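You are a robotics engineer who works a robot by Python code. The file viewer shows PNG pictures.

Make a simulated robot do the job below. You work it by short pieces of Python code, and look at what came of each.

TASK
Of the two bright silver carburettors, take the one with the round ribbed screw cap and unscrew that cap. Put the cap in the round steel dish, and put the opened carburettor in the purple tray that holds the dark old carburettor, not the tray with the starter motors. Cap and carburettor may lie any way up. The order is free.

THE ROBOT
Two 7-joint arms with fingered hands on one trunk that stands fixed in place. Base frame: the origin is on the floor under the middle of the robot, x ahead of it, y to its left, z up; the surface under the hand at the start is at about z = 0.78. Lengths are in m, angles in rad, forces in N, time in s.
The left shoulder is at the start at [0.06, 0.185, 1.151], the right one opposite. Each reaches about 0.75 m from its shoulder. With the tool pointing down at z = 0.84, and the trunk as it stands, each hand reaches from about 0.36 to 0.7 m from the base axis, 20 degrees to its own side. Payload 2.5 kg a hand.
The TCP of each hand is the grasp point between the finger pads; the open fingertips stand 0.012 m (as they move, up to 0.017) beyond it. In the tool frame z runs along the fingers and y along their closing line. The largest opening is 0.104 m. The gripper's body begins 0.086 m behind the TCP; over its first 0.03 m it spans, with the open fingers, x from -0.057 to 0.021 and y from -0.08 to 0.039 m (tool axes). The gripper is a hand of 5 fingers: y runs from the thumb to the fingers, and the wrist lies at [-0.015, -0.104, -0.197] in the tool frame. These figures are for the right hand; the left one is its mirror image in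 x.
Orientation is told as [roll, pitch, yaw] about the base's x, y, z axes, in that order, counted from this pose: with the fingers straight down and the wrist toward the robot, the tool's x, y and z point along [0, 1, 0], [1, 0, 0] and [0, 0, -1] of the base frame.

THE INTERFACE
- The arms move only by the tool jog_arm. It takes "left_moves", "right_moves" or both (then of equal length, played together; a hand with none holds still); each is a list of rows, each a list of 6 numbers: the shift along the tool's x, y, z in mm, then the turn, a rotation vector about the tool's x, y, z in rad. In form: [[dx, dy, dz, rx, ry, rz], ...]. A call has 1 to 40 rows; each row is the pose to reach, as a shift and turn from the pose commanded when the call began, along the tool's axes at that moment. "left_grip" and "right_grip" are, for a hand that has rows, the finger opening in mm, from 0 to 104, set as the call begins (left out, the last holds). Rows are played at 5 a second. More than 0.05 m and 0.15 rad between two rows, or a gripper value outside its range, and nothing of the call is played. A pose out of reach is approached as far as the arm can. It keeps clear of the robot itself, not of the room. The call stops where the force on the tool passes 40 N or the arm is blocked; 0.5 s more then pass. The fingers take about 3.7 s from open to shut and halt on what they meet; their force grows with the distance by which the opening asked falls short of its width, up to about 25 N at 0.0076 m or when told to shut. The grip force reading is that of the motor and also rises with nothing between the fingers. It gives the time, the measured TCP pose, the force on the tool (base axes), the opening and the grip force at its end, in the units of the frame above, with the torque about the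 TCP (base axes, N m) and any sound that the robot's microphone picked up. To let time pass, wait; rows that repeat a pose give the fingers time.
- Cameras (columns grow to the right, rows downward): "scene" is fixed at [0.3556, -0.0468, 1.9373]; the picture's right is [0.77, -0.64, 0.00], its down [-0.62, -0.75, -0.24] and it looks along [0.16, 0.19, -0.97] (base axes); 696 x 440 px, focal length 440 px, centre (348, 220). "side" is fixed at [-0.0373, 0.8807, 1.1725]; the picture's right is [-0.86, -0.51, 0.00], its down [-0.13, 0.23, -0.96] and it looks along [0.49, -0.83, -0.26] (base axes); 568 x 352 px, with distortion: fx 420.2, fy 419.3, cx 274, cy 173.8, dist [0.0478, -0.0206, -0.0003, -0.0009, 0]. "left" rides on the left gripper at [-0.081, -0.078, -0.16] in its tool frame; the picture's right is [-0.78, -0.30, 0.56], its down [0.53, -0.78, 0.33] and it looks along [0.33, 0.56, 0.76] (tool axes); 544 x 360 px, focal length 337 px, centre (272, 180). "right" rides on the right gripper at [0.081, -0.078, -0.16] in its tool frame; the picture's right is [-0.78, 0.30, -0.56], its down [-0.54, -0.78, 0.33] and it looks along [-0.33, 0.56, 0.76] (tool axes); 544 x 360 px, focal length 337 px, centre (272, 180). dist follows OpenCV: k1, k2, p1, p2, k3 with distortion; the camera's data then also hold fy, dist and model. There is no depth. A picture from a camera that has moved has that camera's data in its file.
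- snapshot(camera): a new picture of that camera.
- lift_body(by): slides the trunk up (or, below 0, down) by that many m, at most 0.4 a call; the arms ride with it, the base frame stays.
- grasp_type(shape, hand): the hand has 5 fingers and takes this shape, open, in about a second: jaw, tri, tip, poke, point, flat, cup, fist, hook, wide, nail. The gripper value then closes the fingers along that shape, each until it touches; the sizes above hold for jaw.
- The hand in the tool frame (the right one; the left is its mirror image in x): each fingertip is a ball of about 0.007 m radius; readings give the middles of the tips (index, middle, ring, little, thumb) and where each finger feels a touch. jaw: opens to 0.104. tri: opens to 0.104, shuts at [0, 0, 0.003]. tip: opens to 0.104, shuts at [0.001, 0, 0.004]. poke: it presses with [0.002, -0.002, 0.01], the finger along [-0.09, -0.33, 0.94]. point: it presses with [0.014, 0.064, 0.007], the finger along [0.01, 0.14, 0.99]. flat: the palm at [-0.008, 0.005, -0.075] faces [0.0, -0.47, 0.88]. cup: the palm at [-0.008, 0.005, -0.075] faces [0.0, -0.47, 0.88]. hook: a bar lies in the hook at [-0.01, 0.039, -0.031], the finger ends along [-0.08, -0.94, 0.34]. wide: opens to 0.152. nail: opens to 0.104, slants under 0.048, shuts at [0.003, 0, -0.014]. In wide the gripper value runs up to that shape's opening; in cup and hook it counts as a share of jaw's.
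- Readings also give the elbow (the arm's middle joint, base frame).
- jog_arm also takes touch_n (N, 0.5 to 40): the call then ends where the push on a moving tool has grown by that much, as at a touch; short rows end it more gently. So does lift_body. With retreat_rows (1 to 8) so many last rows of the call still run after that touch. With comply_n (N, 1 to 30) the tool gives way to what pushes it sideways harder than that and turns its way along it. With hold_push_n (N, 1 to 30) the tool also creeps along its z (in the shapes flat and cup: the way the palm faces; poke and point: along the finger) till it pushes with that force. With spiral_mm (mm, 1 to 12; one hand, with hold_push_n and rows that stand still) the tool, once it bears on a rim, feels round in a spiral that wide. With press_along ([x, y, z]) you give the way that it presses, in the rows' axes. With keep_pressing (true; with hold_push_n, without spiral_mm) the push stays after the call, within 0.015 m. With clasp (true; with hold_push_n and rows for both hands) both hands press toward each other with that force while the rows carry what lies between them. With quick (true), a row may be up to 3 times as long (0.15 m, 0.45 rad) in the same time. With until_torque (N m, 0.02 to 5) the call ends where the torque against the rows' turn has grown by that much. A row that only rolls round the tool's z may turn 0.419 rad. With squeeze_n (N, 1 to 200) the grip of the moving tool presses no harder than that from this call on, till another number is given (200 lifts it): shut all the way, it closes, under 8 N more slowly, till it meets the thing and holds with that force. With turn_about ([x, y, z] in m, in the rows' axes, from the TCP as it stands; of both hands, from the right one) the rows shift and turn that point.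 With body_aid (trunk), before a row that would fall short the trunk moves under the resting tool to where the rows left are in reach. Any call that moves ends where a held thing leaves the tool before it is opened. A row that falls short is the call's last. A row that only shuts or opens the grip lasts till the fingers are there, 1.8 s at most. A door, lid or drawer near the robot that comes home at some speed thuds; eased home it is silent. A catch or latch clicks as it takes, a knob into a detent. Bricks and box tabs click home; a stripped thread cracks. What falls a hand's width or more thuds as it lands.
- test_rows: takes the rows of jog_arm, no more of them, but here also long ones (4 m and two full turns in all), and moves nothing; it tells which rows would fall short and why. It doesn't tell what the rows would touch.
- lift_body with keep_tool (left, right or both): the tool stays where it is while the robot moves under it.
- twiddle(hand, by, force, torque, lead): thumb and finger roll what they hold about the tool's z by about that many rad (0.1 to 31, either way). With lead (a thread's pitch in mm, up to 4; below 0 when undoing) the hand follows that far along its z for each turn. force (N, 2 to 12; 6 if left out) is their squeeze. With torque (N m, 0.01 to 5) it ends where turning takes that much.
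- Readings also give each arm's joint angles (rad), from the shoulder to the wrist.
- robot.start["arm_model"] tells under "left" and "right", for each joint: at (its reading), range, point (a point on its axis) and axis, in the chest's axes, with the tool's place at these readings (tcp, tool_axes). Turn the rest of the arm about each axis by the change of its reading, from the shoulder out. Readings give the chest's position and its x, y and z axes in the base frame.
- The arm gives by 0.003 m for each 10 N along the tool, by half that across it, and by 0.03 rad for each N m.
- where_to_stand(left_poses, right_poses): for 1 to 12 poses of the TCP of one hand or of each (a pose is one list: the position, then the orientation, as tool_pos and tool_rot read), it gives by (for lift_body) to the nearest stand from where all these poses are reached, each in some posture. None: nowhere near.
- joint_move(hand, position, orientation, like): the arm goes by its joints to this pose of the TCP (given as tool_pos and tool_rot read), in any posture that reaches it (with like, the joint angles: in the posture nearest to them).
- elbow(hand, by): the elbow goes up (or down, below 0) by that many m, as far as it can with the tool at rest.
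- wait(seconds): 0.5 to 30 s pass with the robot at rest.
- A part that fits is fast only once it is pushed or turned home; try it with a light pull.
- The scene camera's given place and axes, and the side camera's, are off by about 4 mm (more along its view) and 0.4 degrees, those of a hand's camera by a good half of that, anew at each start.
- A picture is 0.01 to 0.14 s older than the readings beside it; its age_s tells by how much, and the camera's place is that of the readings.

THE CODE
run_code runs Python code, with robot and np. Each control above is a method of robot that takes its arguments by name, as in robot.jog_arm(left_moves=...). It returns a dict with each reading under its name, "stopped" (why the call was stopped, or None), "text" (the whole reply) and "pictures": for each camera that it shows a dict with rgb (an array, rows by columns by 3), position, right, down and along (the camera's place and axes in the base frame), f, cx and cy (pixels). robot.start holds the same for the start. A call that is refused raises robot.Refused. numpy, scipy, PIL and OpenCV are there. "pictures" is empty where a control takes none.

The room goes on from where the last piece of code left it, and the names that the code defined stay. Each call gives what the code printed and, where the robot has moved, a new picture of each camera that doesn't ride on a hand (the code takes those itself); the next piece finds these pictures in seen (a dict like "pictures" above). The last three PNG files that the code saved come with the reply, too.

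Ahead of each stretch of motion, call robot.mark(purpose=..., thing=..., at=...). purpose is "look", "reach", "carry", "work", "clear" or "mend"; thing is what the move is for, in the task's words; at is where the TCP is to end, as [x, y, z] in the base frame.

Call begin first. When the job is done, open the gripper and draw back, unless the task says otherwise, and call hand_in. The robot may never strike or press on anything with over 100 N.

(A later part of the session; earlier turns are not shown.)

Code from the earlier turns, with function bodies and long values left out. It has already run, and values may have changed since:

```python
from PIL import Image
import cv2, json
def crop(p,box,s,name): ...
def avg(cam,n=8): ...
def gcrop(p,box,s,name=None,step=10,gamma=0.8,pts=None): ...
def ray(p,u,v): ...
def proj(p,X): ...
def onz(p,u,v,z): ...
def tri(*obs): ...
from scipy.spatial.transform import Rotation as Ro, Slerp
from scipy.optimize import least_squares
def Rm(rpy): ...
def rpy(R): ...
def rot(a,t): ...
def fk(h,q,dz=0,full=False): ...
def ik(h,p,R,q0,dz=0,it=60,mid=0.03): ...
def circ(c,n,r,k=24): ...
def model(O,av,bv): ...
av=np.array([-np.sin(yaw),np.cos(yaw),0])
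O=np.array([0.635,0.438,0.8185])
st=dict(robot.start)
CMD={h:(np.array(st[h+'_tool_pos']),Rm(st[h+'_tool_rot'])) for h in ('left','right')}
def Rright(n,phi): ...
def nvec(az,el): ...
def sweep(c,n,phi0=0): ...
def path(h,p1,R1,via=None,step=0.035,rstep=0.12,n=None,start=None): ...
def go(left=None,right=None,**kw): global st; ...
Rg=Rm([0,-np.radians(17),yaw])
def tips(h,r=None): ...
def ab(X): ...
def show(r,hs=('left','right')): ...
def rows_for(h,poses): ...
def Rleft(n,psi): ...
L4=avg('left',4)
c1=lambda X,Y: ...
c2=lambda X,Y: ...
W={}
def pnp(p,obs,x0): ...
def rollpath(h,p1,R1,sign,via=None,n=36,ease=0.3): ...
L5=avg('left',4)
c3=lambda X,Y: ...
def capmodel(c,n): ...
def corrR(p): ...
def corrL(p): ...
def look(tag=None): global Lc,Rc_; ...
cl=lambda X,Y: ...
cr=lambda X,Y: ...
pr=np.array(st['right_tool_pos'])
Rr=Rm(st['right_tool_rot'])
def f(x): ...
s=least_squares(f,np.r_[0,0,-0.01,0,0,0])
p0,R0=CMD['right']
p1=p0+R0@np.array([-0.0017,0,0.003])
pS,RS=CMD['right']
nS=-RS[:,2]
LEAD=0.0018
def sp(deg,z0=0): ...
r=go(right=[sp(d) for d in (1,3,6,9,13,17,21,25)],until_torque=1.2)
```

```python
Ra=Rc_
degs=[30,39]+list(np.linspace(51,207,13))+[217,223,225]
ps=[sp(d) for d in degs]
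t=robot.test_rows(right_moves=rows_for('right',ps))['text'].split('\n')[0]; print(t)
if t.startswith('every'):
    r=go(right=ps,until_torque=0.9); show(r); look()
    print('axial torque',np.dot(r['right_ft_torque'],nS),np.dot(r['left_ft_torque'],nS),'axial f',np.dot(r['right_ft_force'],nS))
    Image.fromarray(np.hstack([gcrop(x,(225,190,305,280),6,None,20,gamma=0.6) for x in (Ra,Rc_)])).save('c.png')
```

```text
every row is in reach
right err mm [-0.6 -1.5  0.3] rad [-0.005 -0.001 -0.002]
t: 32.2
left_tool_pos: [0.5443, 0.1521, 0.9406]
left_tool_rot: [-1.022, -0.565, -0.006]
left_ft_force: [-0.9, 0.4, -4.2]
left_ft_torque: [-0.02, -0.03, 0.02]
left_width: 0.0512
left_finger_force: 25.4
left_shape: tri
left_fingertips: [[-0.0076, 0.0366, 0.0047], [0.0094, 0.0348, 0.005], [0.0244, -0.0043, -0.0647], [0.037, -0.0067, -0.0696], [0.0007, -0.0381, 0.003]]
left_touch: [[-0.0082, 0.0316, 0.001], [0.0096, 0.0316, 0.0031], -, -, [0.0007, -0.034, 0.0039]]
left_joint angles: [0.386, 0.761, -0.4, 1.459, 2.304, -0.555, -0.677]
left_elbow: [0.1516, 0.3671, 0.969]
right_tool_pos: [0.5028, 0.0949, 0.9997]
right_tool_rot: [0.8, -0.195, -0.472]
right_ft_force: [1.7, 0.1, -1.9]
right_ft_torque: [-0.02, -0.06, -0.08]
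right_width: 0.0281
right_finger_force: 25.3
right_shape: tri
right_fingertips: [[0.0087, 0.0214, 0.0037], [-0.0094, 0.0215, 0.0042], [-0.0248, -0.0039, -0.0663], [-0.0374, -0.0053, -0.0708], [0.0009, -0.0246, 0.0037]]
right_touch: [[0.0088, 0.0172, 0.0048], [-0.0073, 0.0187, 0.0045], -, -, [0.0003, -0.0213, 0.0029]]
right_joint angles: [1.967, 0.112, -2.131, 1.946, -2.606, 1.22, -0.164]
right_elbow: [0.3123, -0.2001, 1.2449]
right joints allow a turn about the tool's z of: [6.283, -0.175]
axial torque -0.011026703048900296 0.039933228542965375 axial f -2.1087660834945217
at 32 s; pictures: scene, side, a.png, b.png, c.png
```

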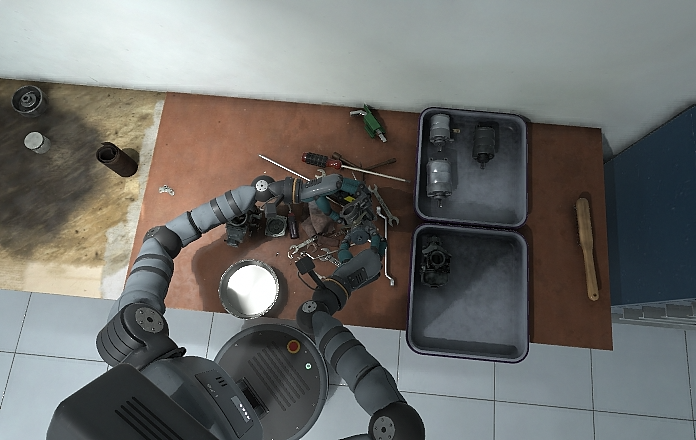

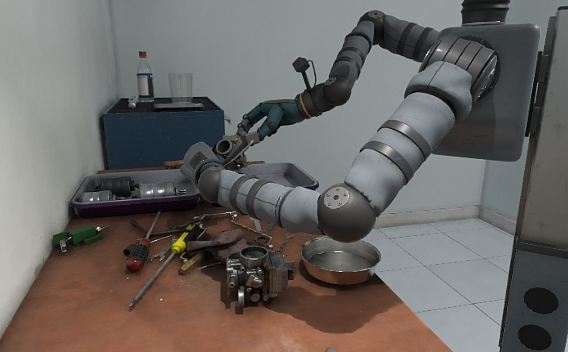

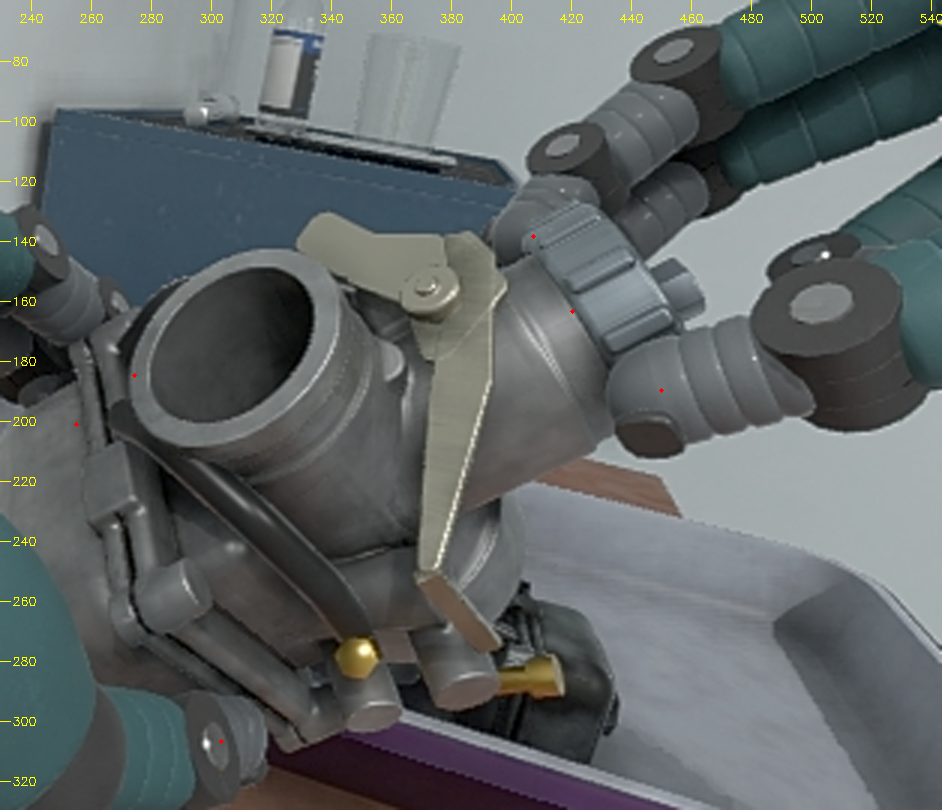

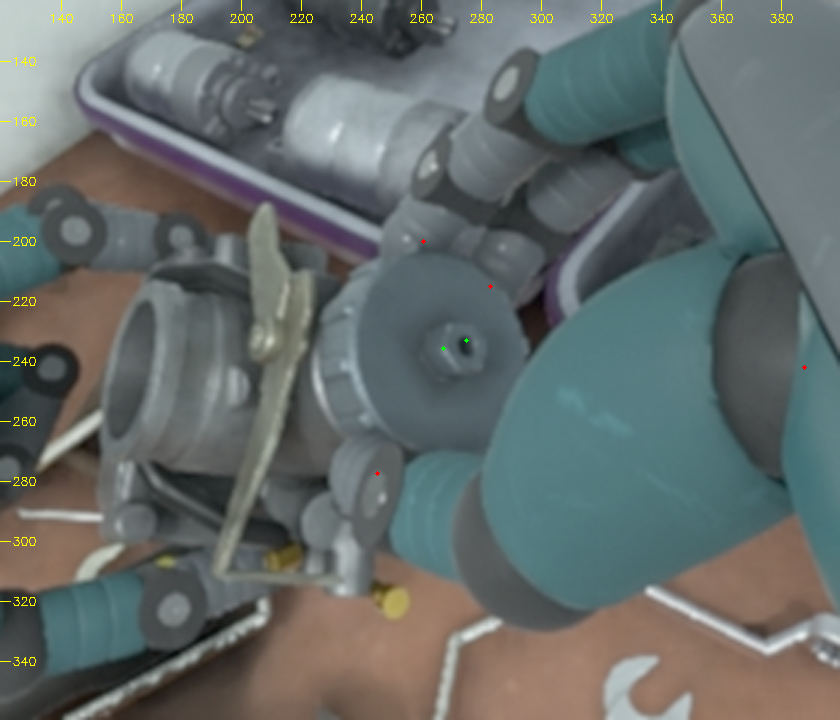

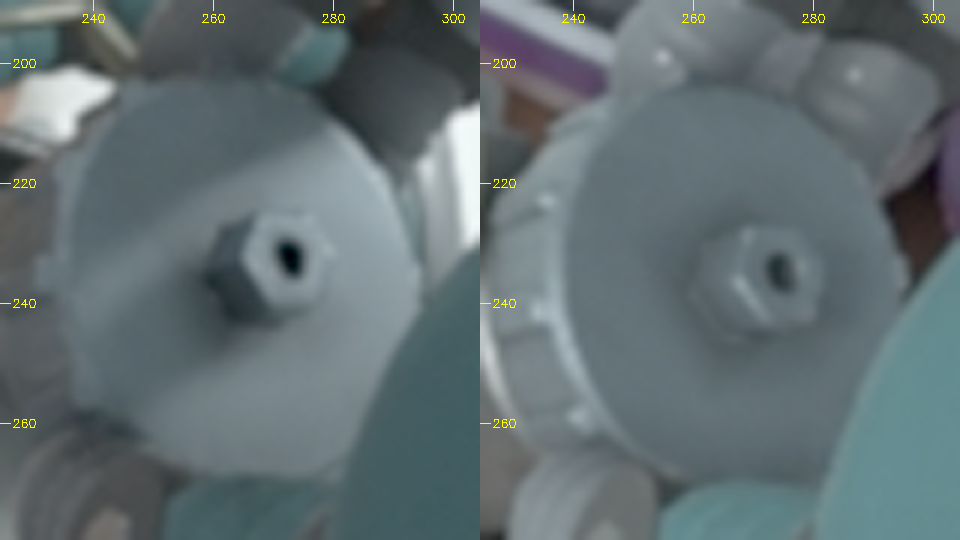

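```python
La=Lc
r=go(right=[sp(225,0.0015)]+[sp(225,0.003)]*3); show(r); look()
print('axial f',np.dot(r['right_mean force'],nS))
Image.fromarray(np.hstack([gcrop(x,(370,110,480,220),5,None,20,gamma=0.6) for x in (La,Lc)])).save('c.png')
```

```text
right err mm [ 0.3  0.2 -0.6] rad [-0.003 -0.001  0.003]
t: 33.0
left_tool_pos: [0.5438, 0.1514, 0.9413]
left_tool_rot: [-1.022, -0.565, -0.008]
left_ft_force: [-2.3, -1.1, -2.3]
left_mean force: [-2.39, -1.34, -1.81]
left_ft_torque: [0.04, -0.04, 0.0]
left_width: 0.0512
left_finger_force: 25.2
left_shape: tri
left_fingertips: [[-0.0093, 0.036, 0.0038], [0.0094, 0.0348, 0.005], [0.0244, -0.0043, -0.0647], [0.037, -0.0067, -0.0696], [-0.0006, -0.0384, 0.0023]]
left_touch: [[-0.0083, 0.0313, 0.0019], [0.0084, 0.0297, 0.0025], -, -, [-0.0002, -0.0341, 0.0037]]
left_joint angles: [0.387, 0.761, -0.401, 1.463, 2.304, -0.555, -0.677]
left_elbow: [0.1503, 0.3666, 0.9752]
right_tool_pos: [0.5023, 0.0948, 1.0009]
right_tool_rot: [0.8, -0.19, -0.474]
right_ft_force: [1.8, 0.9, -2.6]
right_mean force: [2.47, 1.16, -2.0]
right_ft_torque: [0.02, 0.01, -0.08]
right_width: 0.028
right_finger_force: 25.3
right_shape: tri
right_fingertips: [[0.0087, 0.0214, 0.0037], [-0.0094, 0.0215, 0.0042], [-0.0248, -0.0039, -0.0663], [-0.0374, -0.0053, -0.0708], [0.0001, -0.025, 0.0029]]
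right_touch: [[0.0075, 0.0171, 0.0043], [-0.0071, 0.0181, 0.0046], -, -, [-0.0004, -0.0212, 0.0023]]
right_joint angles: [1.97, 0.117, -2.128, 1.95, -2.599, 1.22, -0.166]
right_elbow: [0.3124, -0.2018, 1.246]
right joints allow a turn about the tool's z of: [6.283, -0.175]
axial f -3.132925535741969
at 33 s; pictures: scene, side, a.png, b.png, c.png
```

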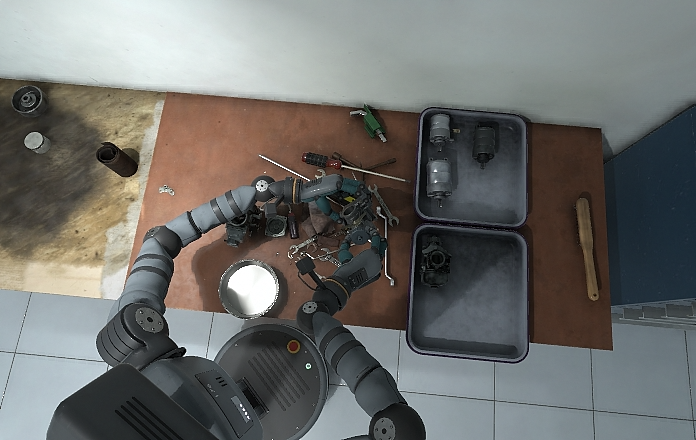

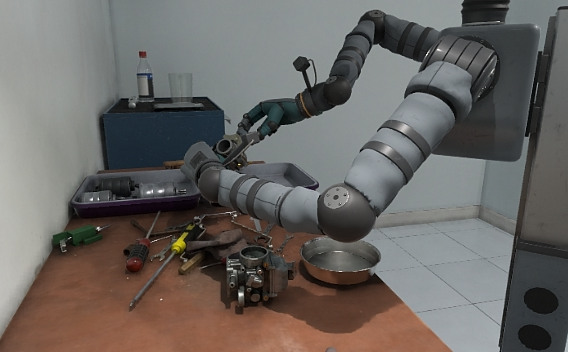

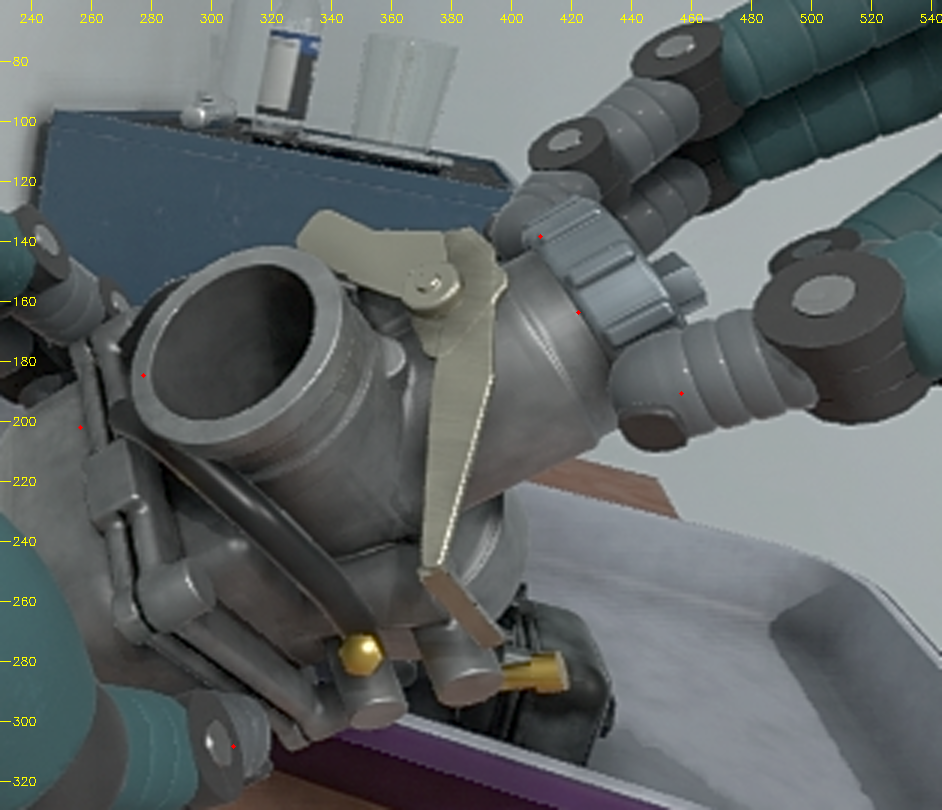

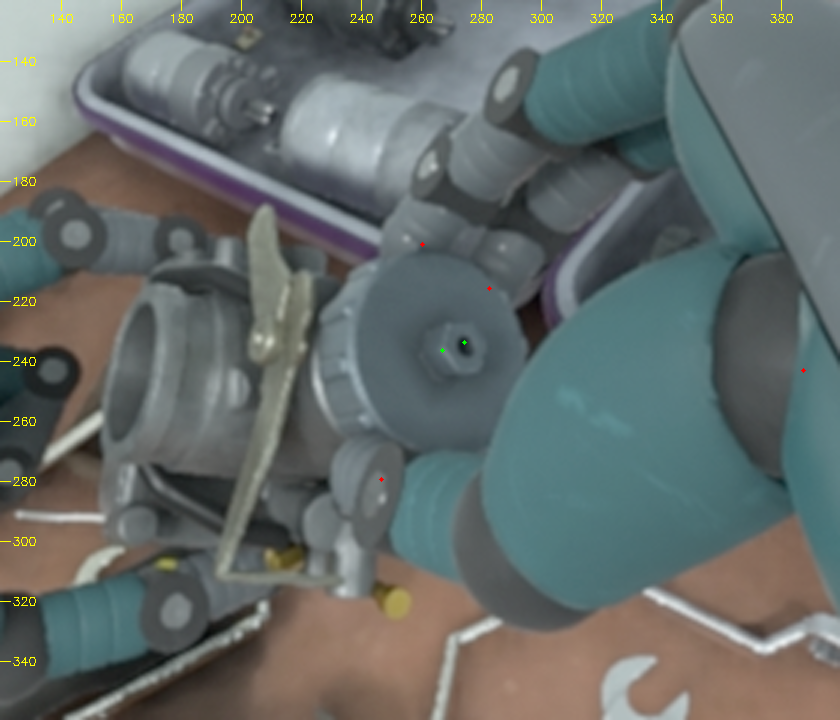

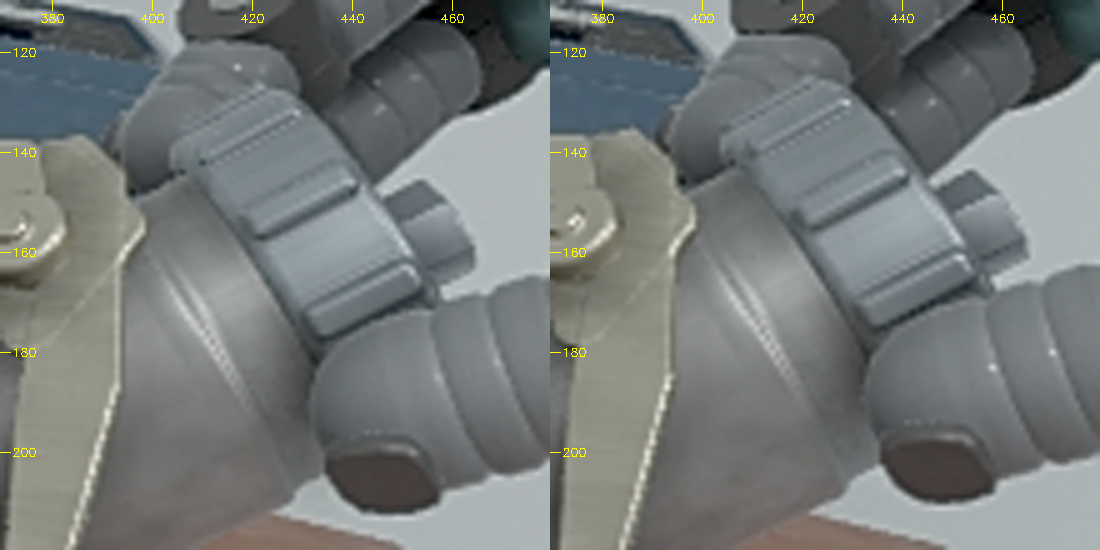

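```python
def at(deg,z): return (pS+nS*z,RS@rot([0,0,1],-np.radians(deg)))
def ramp(a,b,v):
    n=int(np.ceil(abs(b-a)/v))+2; w=np.ones(n); w[[0,-1]]=0.35; w[[1,-2]]=0.7
    return list(a+(b-a)*np.cumsum(w)/w.sum())
z1=0.0004
ps=[at(225,z1)]*4+[at(d,z1) for d in ramp(225,-12,21)]
t=robot.test_rows(right_moves=rows_for('right',ps))['text'].split('\n')[0]; print(t)
if t.startswith('every'):
    robot.mark(purpose='work',thing='round ribbed screw cap',at=[float(x) for x in pS])
    r=go(right=ps,right_grip=56); show(r); look()
```

```text
every row is in reach
right err mm [-2.1 -1.4 -1.2] rad [0.001 0.002 0.003]
t: 37.1
left_tool_pos: [0.5444, 0.1523, 0.9399]
left_tool_rot: [-1.02, -0.562, -0.008]
left_ft_force: [-0.1, 0.3, -3.9]
left_ft_torque: [0.06, -0.05, -0.02]
left_width: 0.0505
left_finger_force: 25.3
left_shape: tri
left_fingertips: [[-0.0081, 0.0354, 0.0041], [0.0094, 0.0343, 0.004], [0.0244, -0.0043, -0.0647], [0.037, -0.0067, -0.0696], [-0.0006, -0.0384, 0.0023]]
left_touch: [[-0.008, 0.0324, 0.0013], [0.009, 0.0307, 0.0038], -, -, [-0.0004, -0.0344, 0.004]]
left_joint angles: [0.386, 0.761, -0.4, 1.457, 2.304, -0.557, -0.679]
left_elbow: [0.1503, 0.3666, 0.9752]
right_tool_pos: [0.5016, 0.0954, 0.9977]
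right_tool_rot: [-0.667, -0.511, 1.936]
right_ft_force: [-0.9, 0.6, 0.5]
right_ft_torque: [0.02, -0.03, -0.02]
right_width: 0.0564
right_finger_force: 0.0
right_shape: tri
right_fingertips: [[0.0087, 0.0354, 0.0034], [-0.0081, 0.035, 0.0047], [-0.0245, -0.0072, -0.0556], [-0.0368, -0.0076, -0.0621], [0.0005, -0.0357, 0.0033]]
right_joint angles: [1.215, 0.511, -1.26, 1.525, -1.0, 0.576, 1.627]
right_elbow: [0.2897, -0.2992, 1.0701]
right joints allow a turn about the tool's z of: [3.665, -4.363]
at 37 s; pictures: scene, side, a.png, b.png
```

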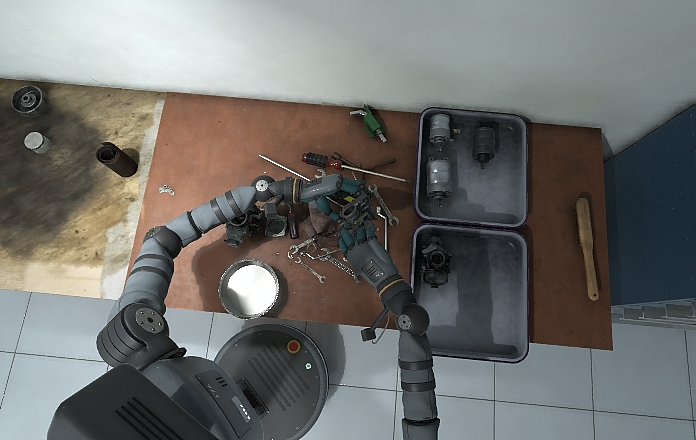

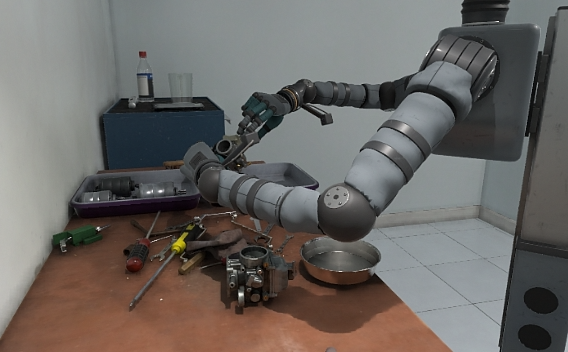

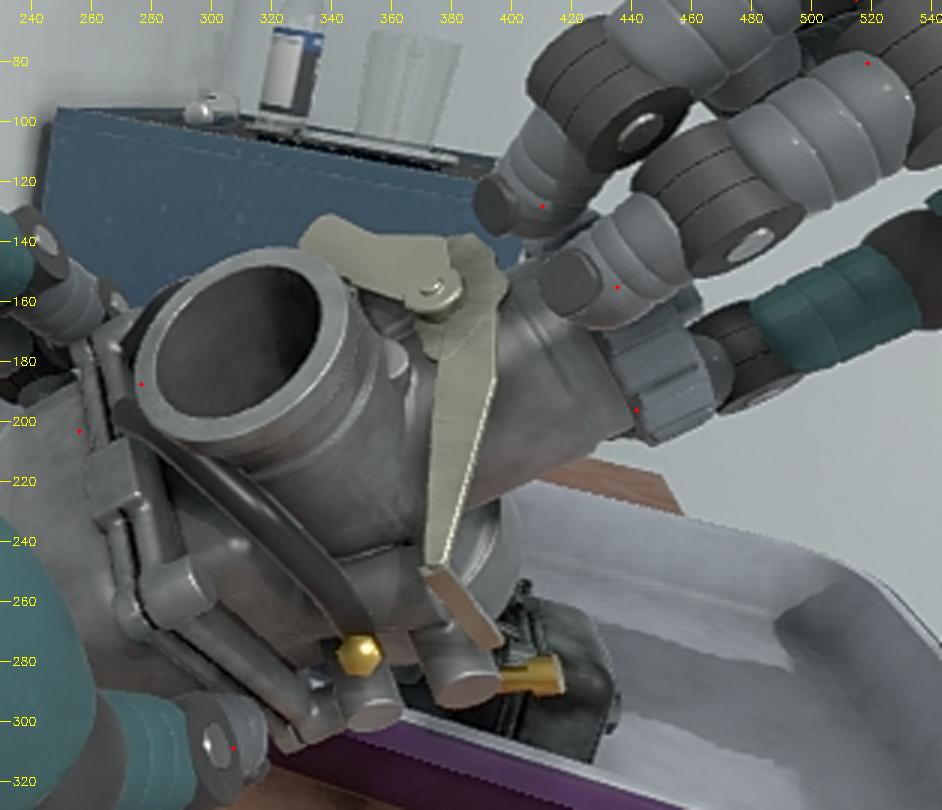

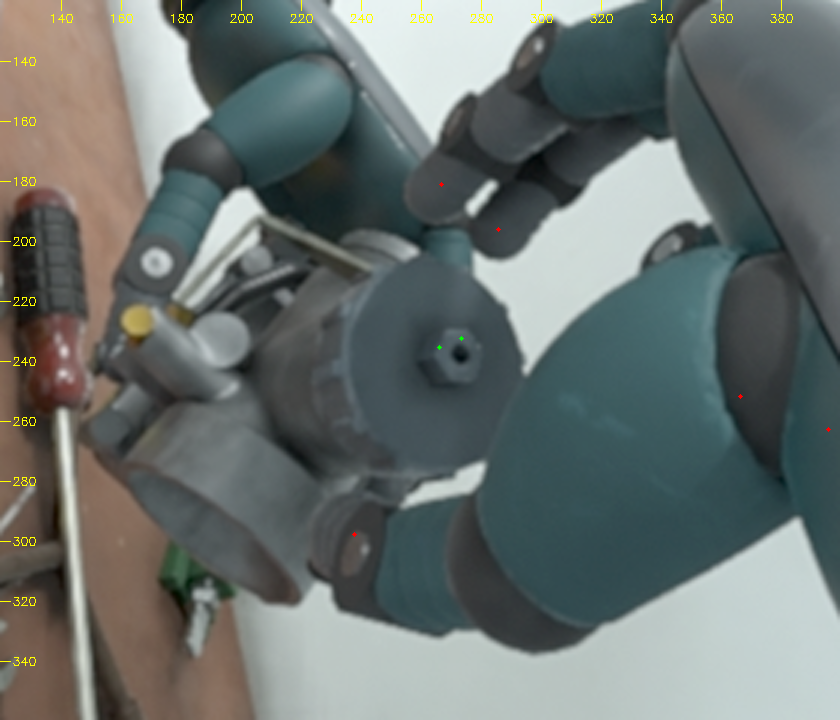

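```python
pS=pS+CMD['right'][1]@np.array([0.0002,-0.0019,0])
def stroke(z0,a=-12,b=225,pull=0.003):
    ds=ramp(a,b,14)
    ps=[at(a,z0)]*6
    for i,d in enumerate(ds):
        k=max(0,i-(len(ds)-5))/4
        ps.append(at(d,z0+0.001*(d-a)/360+pull*k))
    ps+=[ps[-1]]*2
    t=robot.test_rows(right_moves=rows_for('right',ps))['text'].split('\n')[0]; print(t)
    if t.startswith('every'):
        r=go(right=ps,right_grip=0,until_torque=0.9); show(r); look()
        print('axial f',np.dot(r.get('right_mean force',r['right_ft_force']),nS))
        Image.fromarray(np.hstack([gcrop(x,(370,110,480,220),5,None,20,gamma=0.6) for x in (La,Lc)])).save('c.png')
robot.mark(purpose='work',thing='round ribbed screw cap',at=[float(x) for x in pS])
stroke(z1)
```

```text
every row is in reach
right err mm [-0.6 -0.  -1.2] rad [ 0.001 -0.001 -0.01 ]
t: 42.5
left_tool_pos: [0.5445, 0.1515, 0.9409]
left_tool_rot: [-1.022, -0.564, -0.011]
left_ft_force: [-1.9, -3.5, -2.9]
left_mean force: [-2.91, -2.1, -2.37]
left_ft_torque: [0.08, -0.12, -0.07]
left_width: 0.0505
left_finger_force: 25.2
left_shape: tri
left_fingertips: [[-0.0091, 0.0364, 0.0046], [0.0092, 0.034, 0.0037], [0.0244, -0.0043, -0.0647], [0.037, -0.0067, -0.0696], [-0.0006, -0.0384, 0.0023]]
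left_touch: [[-0.0084, 0.031, 0.0017], [0.0093, 0.0299, 0.0026], -, -, [-0.0001, -0.033, 0.0036]]
left_joint angles: [0.386, 0.759, -0.4, 1.463, 2.304, -0.555, -0.681]
left_elbow: [0.1518, 0.3648, 0.9712]
right_tool_pos: [0.5019, 0.0931, 0.9992]
right_tool_rot: [0.798, -0.196, -0.462]
right_ft_force: [2.2, 1.9, -2.4]
right_mean force: [1.97, 2.42, -1.58]
right_ft_torque: [0.07, 0.02, -0.02]
right_width: 0.0278
right_finger_force: 25.0
right_shape: tri
right_fingertips: [[0.0102, 0.0209, 0.0044], [-0.0092, 0.022, 0.0036], [-0.0251, -0.0042, -0.0659], [-0.0368, -0.0058, -0.0705], [-0.0011, -0.0257, 0.0028]]
right_touch: [[0.0078, 0.0165, 0.0043], [-0.0066, 0.0178, 0.0052], -, -, [0.0013, -0.02, 0.0034]]
right_joint angles: [1.955, 0.138, -2.119, 1.962, -2.62, 1.222, -0.183]
right_elbow: [0.3157, -0.2025, 1.2423]
right joints allow a turn about the tool's z of: [6.283, -0.175]
axial f -3.3561705794418026
at 43 s; pictures: scene, side, a.png, b.png, c.png
```

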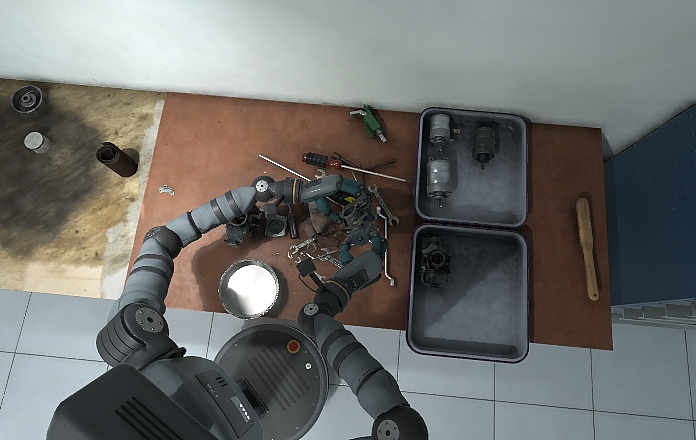

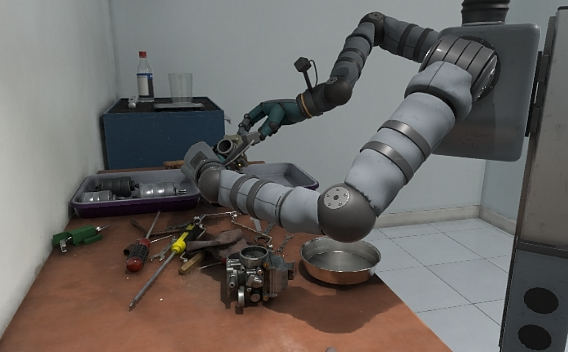

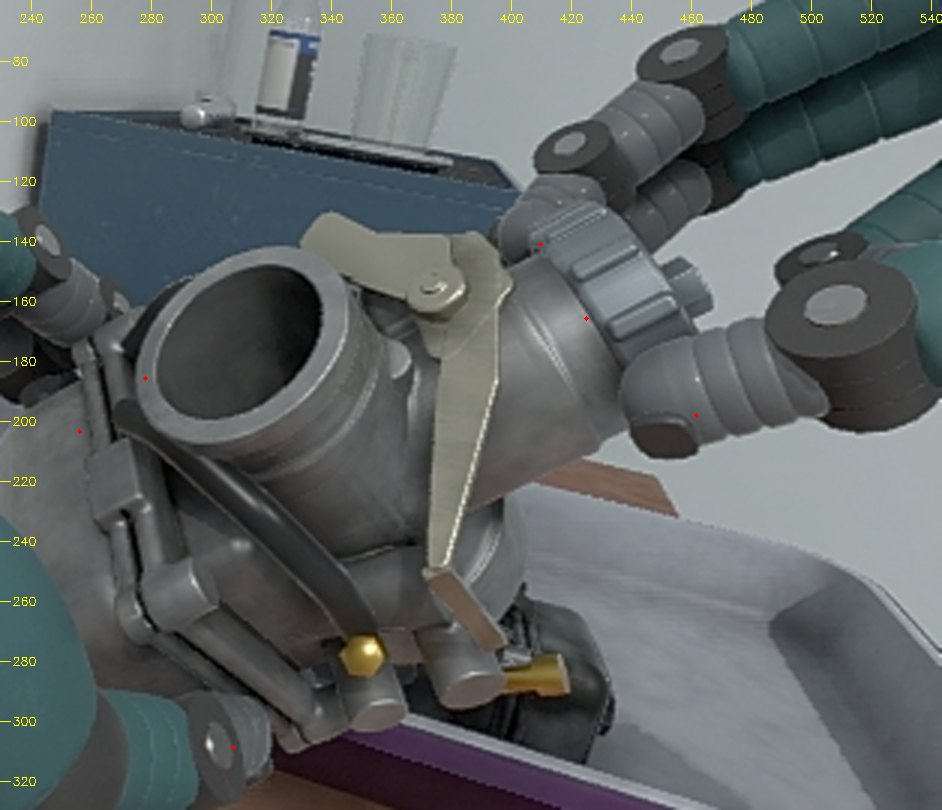

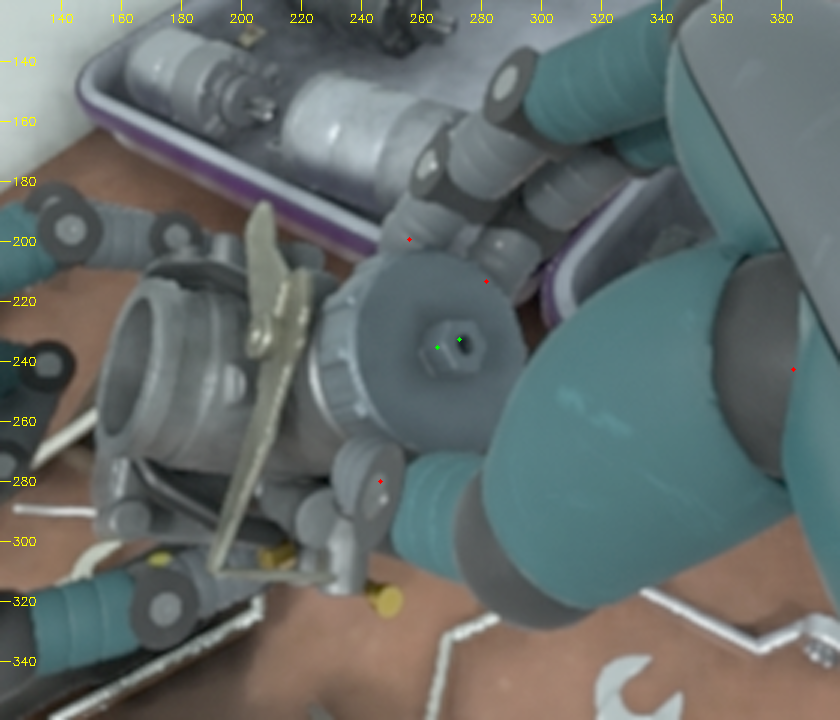

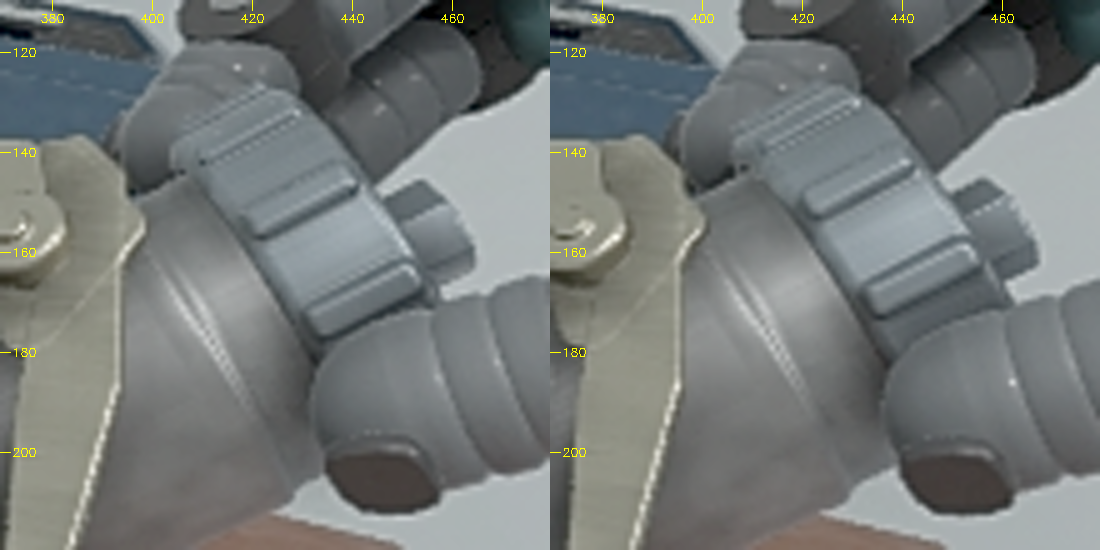

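```python
def hole():
    p=corrR(avg('right',3)); g=cv2.GaussianBlur(p['rgb'].astype(np.float32).mean(2),(0,0),1.5); g=g-cv2.GaussianBlur(g,(0,0),5)
    w=g[218:252,258:290]; v,u=np.unravel_index(w.argmin(),w.shape); u+=258; v+=218
    pr=np.array(p['position']); Rr=CMD['right'][1]
    Rt=np.c_[p['right'],p['down'],p['along']]@np.linalg.inv(np.c_[R0c])
    o,d=ray(p,u,v); d=Rt.T@d; o=np.array([0.081,-0.078,-0.16]); X=o+d*(-0.0095-o[2])/d[2]
    return X,(u,v),w.min()
Rr0=Rm([0,0,0]); Rp=robot.start['pictures']['right']; R0c=tuple(Rr0.T@Rp[k] for k in('right','down','along'))
def windback(z):
    ps=[at(225,z)]*4+[at(d,z) for d in ramp(225,-12,21)]
    t=robot.test_rows(right_moves=rows_for('right',ps))['text'].split('\n')[0]; print(t)
    assert t.startswith('every')
    r=go(right=ps,right_grip=56); print(r['stopped'],r['left_width'],r['left_ft_force'])
    X,uv,m=hole(); print('hole',X.round(4),uv,m); return X,m
print(hole())
z1=0.0012
robot.mark(purpose='work',thing='round ribbed screw cap',at=[float(x) for x in pS])
X,m=windback(z1)
if m<-8 and np.linalg.norm(X[:2])<0.004:
    pS=pS+CMD['right'][1]@np.array([0.7*X[0],0.7*X[1],0])
    stroke(z1,pull=0.0025)
else: look()
```

```text
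(array([ 0.00055302,  0.00068875, -0.0095    ]), (np.int64(274), np.int64(234)), np.float32(-27.98977))
every row is in reach
right err mm [-0.5 -1.6 -0.4] rad [ 0.001 -0.001  0.001]
None 0.0505 [-0.5, -0.1, -5.3]
hole [-0.0046  0.0107 -0.0095] (np.int64(286), np.int64(223)) -45.113094
at 46 s; pictures: scene, side, a.png, b.png
```

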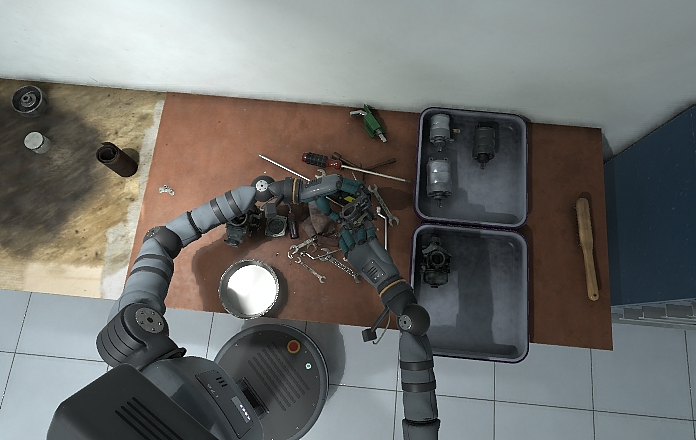

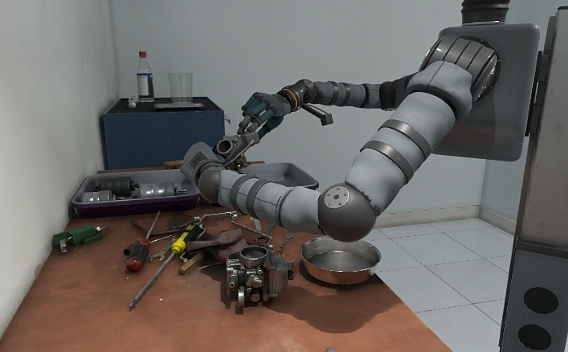

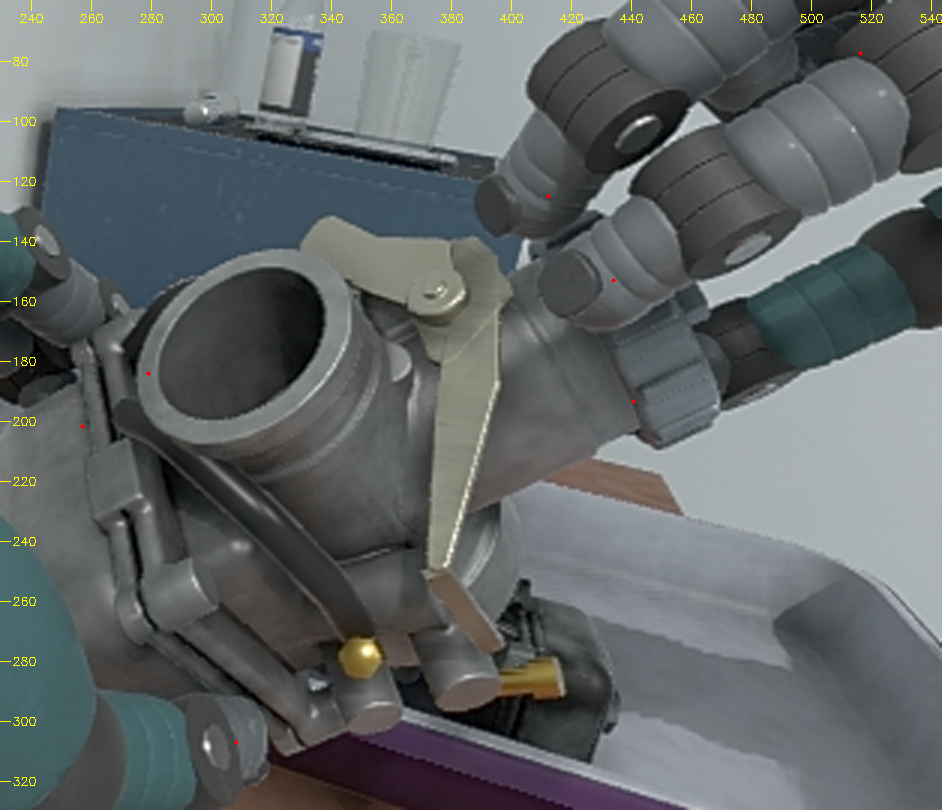

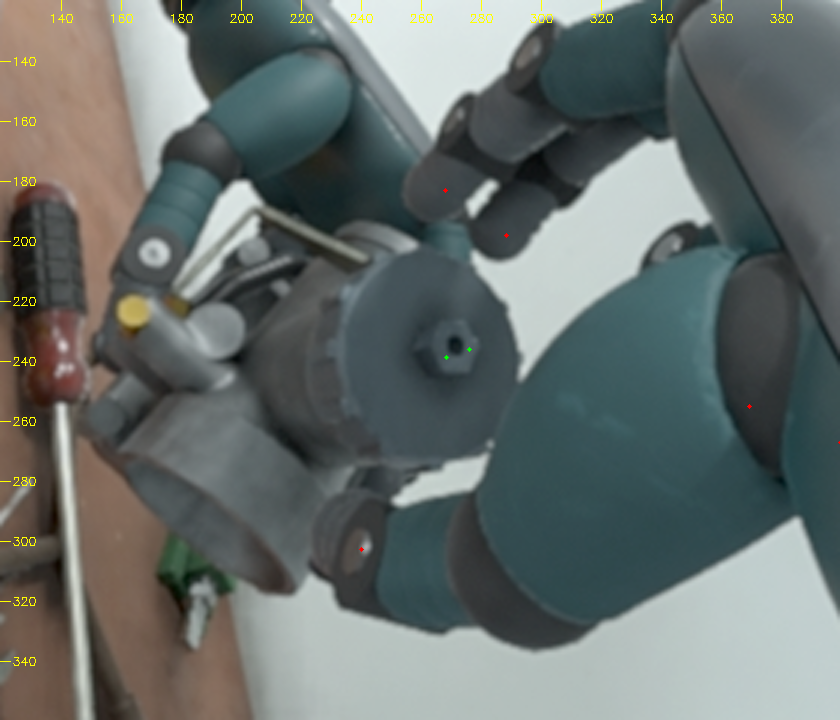

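```python
def hole():
    p=corrR(avg('right',3)); g=cv2.GaussianBlur(p['rgb'].astype(np.float32).mean(2),(0,0),1.2)
    w=g[224:246,262:286]; v,u=np.unravel_index(w.argmin(),w.shape); u+=262; v+=224
    Rt=np.c_[p['right'],p['down'],p['along']]@np.linalg.inv(np.c_[R0c])
    o,d=ray(p,u,v); d=Rt.T@d; o=np.array([0.081,-0.078,-0.16]); X=o+d*(-0.0095-o[2])/d[2]
    return X-[0.0005,0.0005,0],(u,v),w.min()-np.median(w)
X,uv,m=hole(); print(X,uv,m)
assert np.linalg.norm(X[:2])<0.004
pS=pS+CMD['right'][1]@np.array([0.6*X[0],0.6*X[1],0])
robot.mark(purpose='work',thing='round ribbed screw cap',at=[float(x) for x in pS])
stroke(z1,pull=0.0028)
```

```text
[ 0.00182235 -0.00077742 -0.0095    ] (np.int64(271), np.int64(234)) -25.570927
every row is in reach
right err mm [-1.2 -1.2 -0.9] rad [ 0.006 -0.004 -0.006]
t: 51.9
left_tool_pos: [0.5447, 0.1513, 0.9419]
left_tool_rot: [-1.022, -0.567, -0.013]
left_ft_force: [-3.9, -1.9, -3.6]
left_mean force: [-2.78, -2.53, -2.73]
left_ft_torque: [0.13, -0.1, -0.15]
left_width: 0.0505
left_finger_force: 25.2
left_shape: tri
left_fingertips: [[-0.0093, 0.0351, 0.0039], [0.0092, 0.034, 0.0037], [0.0244, -0.0043, -0.0647], [0.037, -0.0067, -0.0696], [-0.0006, -0.0384, 0.0023]]
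left_touch: [[-0.0091, 0.0312, 0.0029], [0.0095, 0.0304, 0.0029], -, -, [-0.0005, -0.0333, 0.0032]]
left_joint angles: [0.384, 0.757, -0.398, 1.461, 2.304, -0.56, -0.686]
left_elbow: [0.1511, 0.3652, 0.9708]
right_tool_pos: [0.5003, 0.0912, 0.9991]
right_tool_rot: [0.795, -0.19, -0.461]
right_ft_force: [3.7, 2.9, -1.6]
right_mean force: [3.02, 2.76, -1.81]
right_ft_torque: [0.07, -0.04, 0.06]
right_width: 0.0279
right_finger_force: 24.9
right_shape: tri
right_fingertips: [[0.0091, 0.022, 0.0045], [-0.0081, 0.0225, 0.0042], [-0.0252, -0.0053, -0.0662], [-0.0367, -0.0049, -0.0716], [0.0019, -0.0247, 0.0027]]
right_touch: [[0.008, 0.0184, 0.0038], [-0.0072, 0.0173, 0.0033], -, -, [0.0007, -0.0197, 0.0023]]
right_joint angles: [1.955, 0.14, -2.122, 1.967, -2.62, 1.223, -0.18]
right_elbow: [0.3165, -0.2069, 1.2408]
right joints allow a turn about the tool's z of: [6.283, -0.175]
axial f -4.1750215791239285
at 52 s; pictures: scene, side, a.png, b.png, c.png
```

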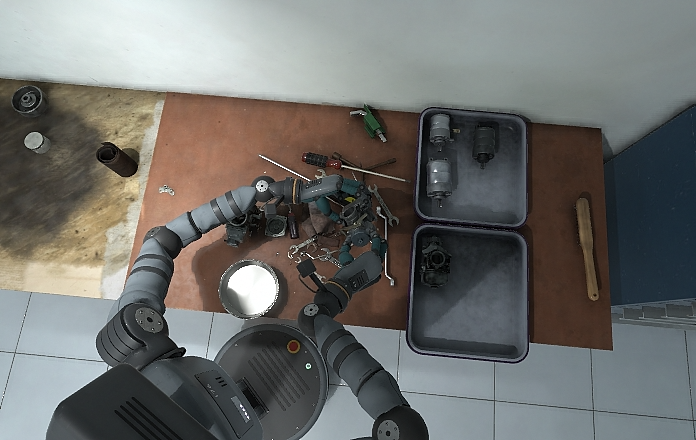

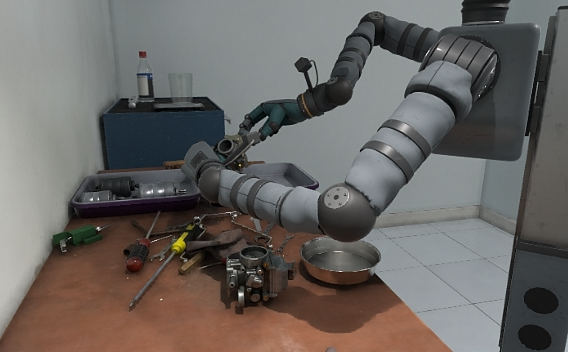

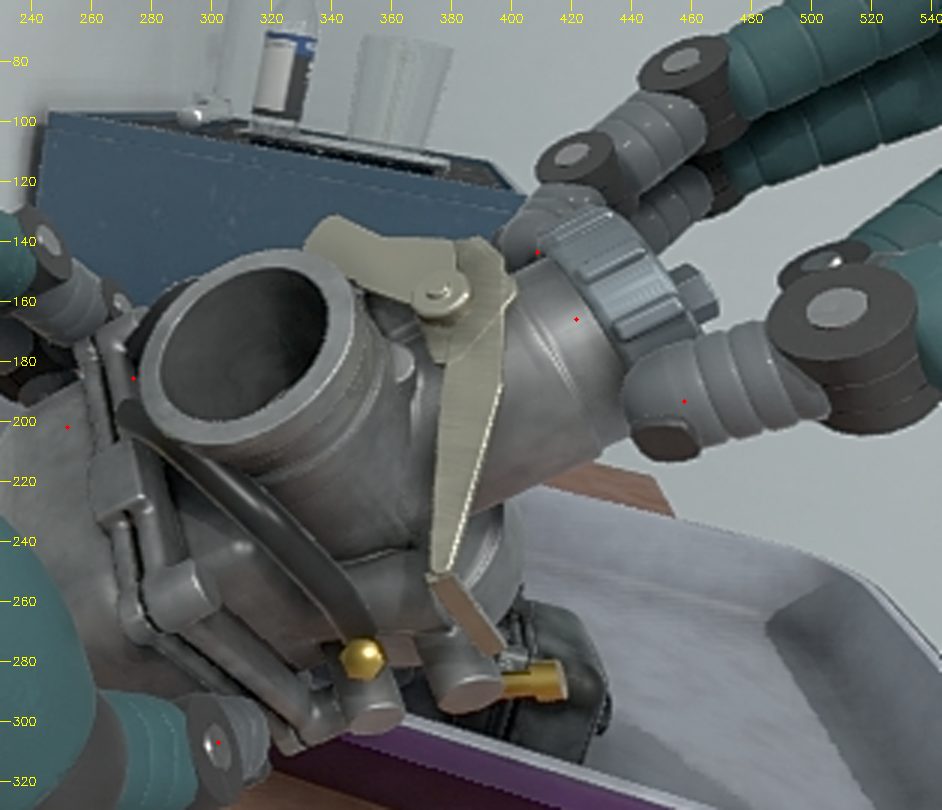

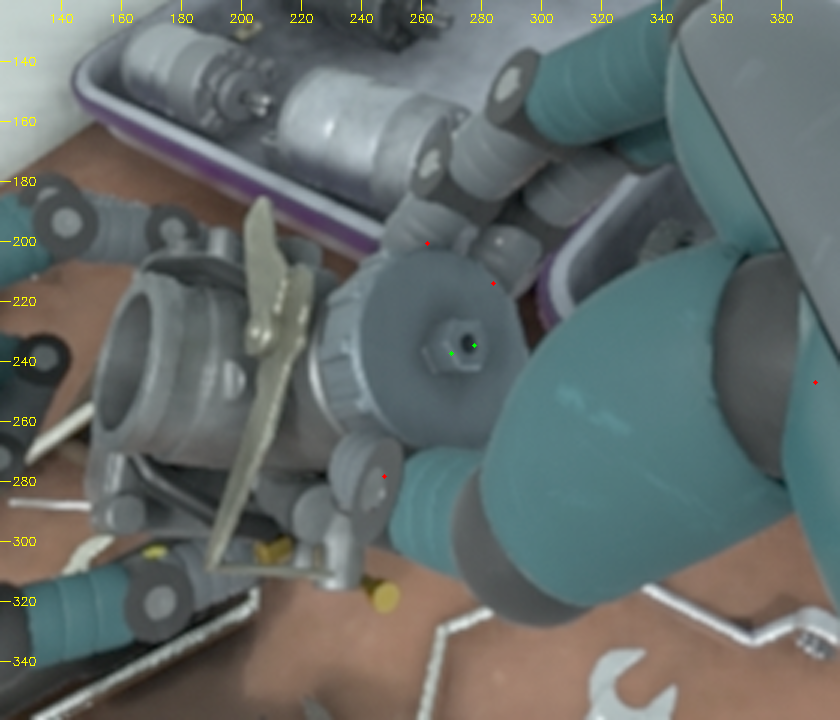

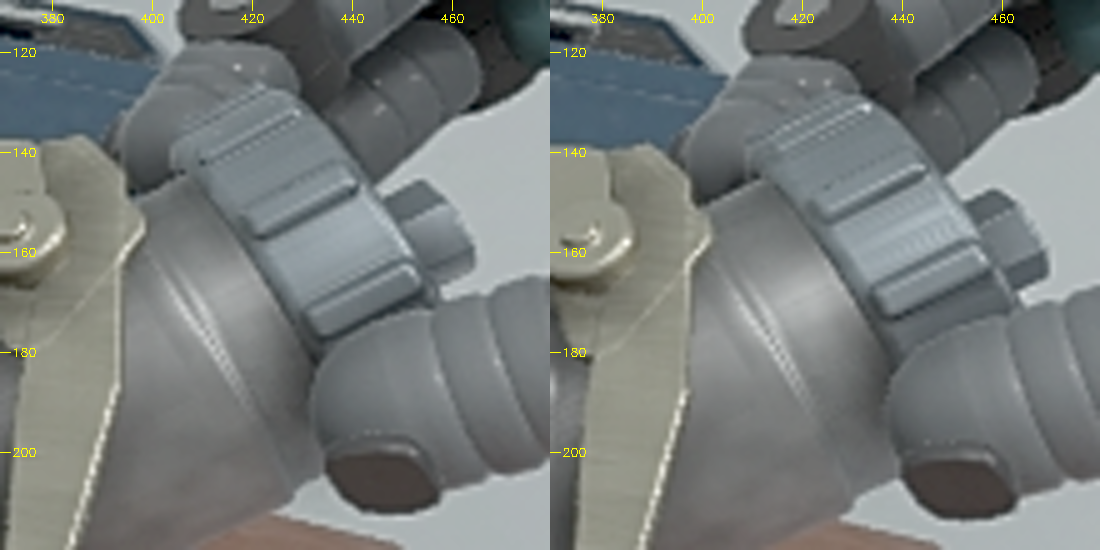

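```python
Lb=Lc
ims=[gcrop(x,(355,115,475,215),4.5 if False else 5,None,20,gamma=0.7) for x in (L4,L5,La,Lb)]
Image.fromarray(np.vstack([np.hstack(ims[:2]),np.hstack(ims[2:])])).save('a.png')
def body(p,o):
    pl=np.array(st['left_tool_pos']);Rl=Rm(st['left_tool_rot'])
    x0=np.r_[Ro.from_matrix(Rl@Rg.T).as_rotvec(),pl+Rl@[-0.04,0,0]]
    nipuv=o.pop('nip'); Rc,tc,e=pnp(p,o,x0); n=Rc@-av; N=Rc@(W['nip']-O)+tc
    s=least_squares(lambda t:proj(p,N+t[0]*n)-nipuv,[0]); print('res',round(e,2),'n',n.round(3),'rise mm',(s.x*1000).round(2),s.fun.round(1))
    return Rc,tc
body(L5,{k:np.array(c2(*v)) for k,v in dict(bore=(319,219),screw=(448,533),pivot=(513,160),lever=(517,445),pipe=(655,549),nip=(776,154),idle=(466,595),idle2=(557,566),levfar=(413,90)).items()})
body(La,{k:cl(*v) for k,v in dict(bore=(233,346),screw=(357,657),pivot=(426,287),lever=(431,575),pipe=(562,675),nip=(692,281),idle=(373,716),idle2=(466,690),levfar=(327,213)).items()})
Rc,tc=body(Lb,{k:cl(*v) for k,v in dict(bore=(245,345),screw=(363,660),pivot=(438,293),lever=(440,578),pipe=(565,679),nip=(705,287),idle=(377,719),idle2=(471,694),levfar=(335,216)).items()})
print(nS)
```

```text
res 0.63 n [-0.431 -0.586  0.685] rise mm [0.26] [-0.2 -0.4]
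res 0.55 n [-0.442 -0.593  0.674] rise mm [1.05] [-0.2 -0.4]
res 0.43 n [-0.447 -0.607  0.657] rise mm [2.] [-0.1 -0.3]
[-0.44209945 -0.58053481  0.68375976]
at 52 s; pictures: a.png
```

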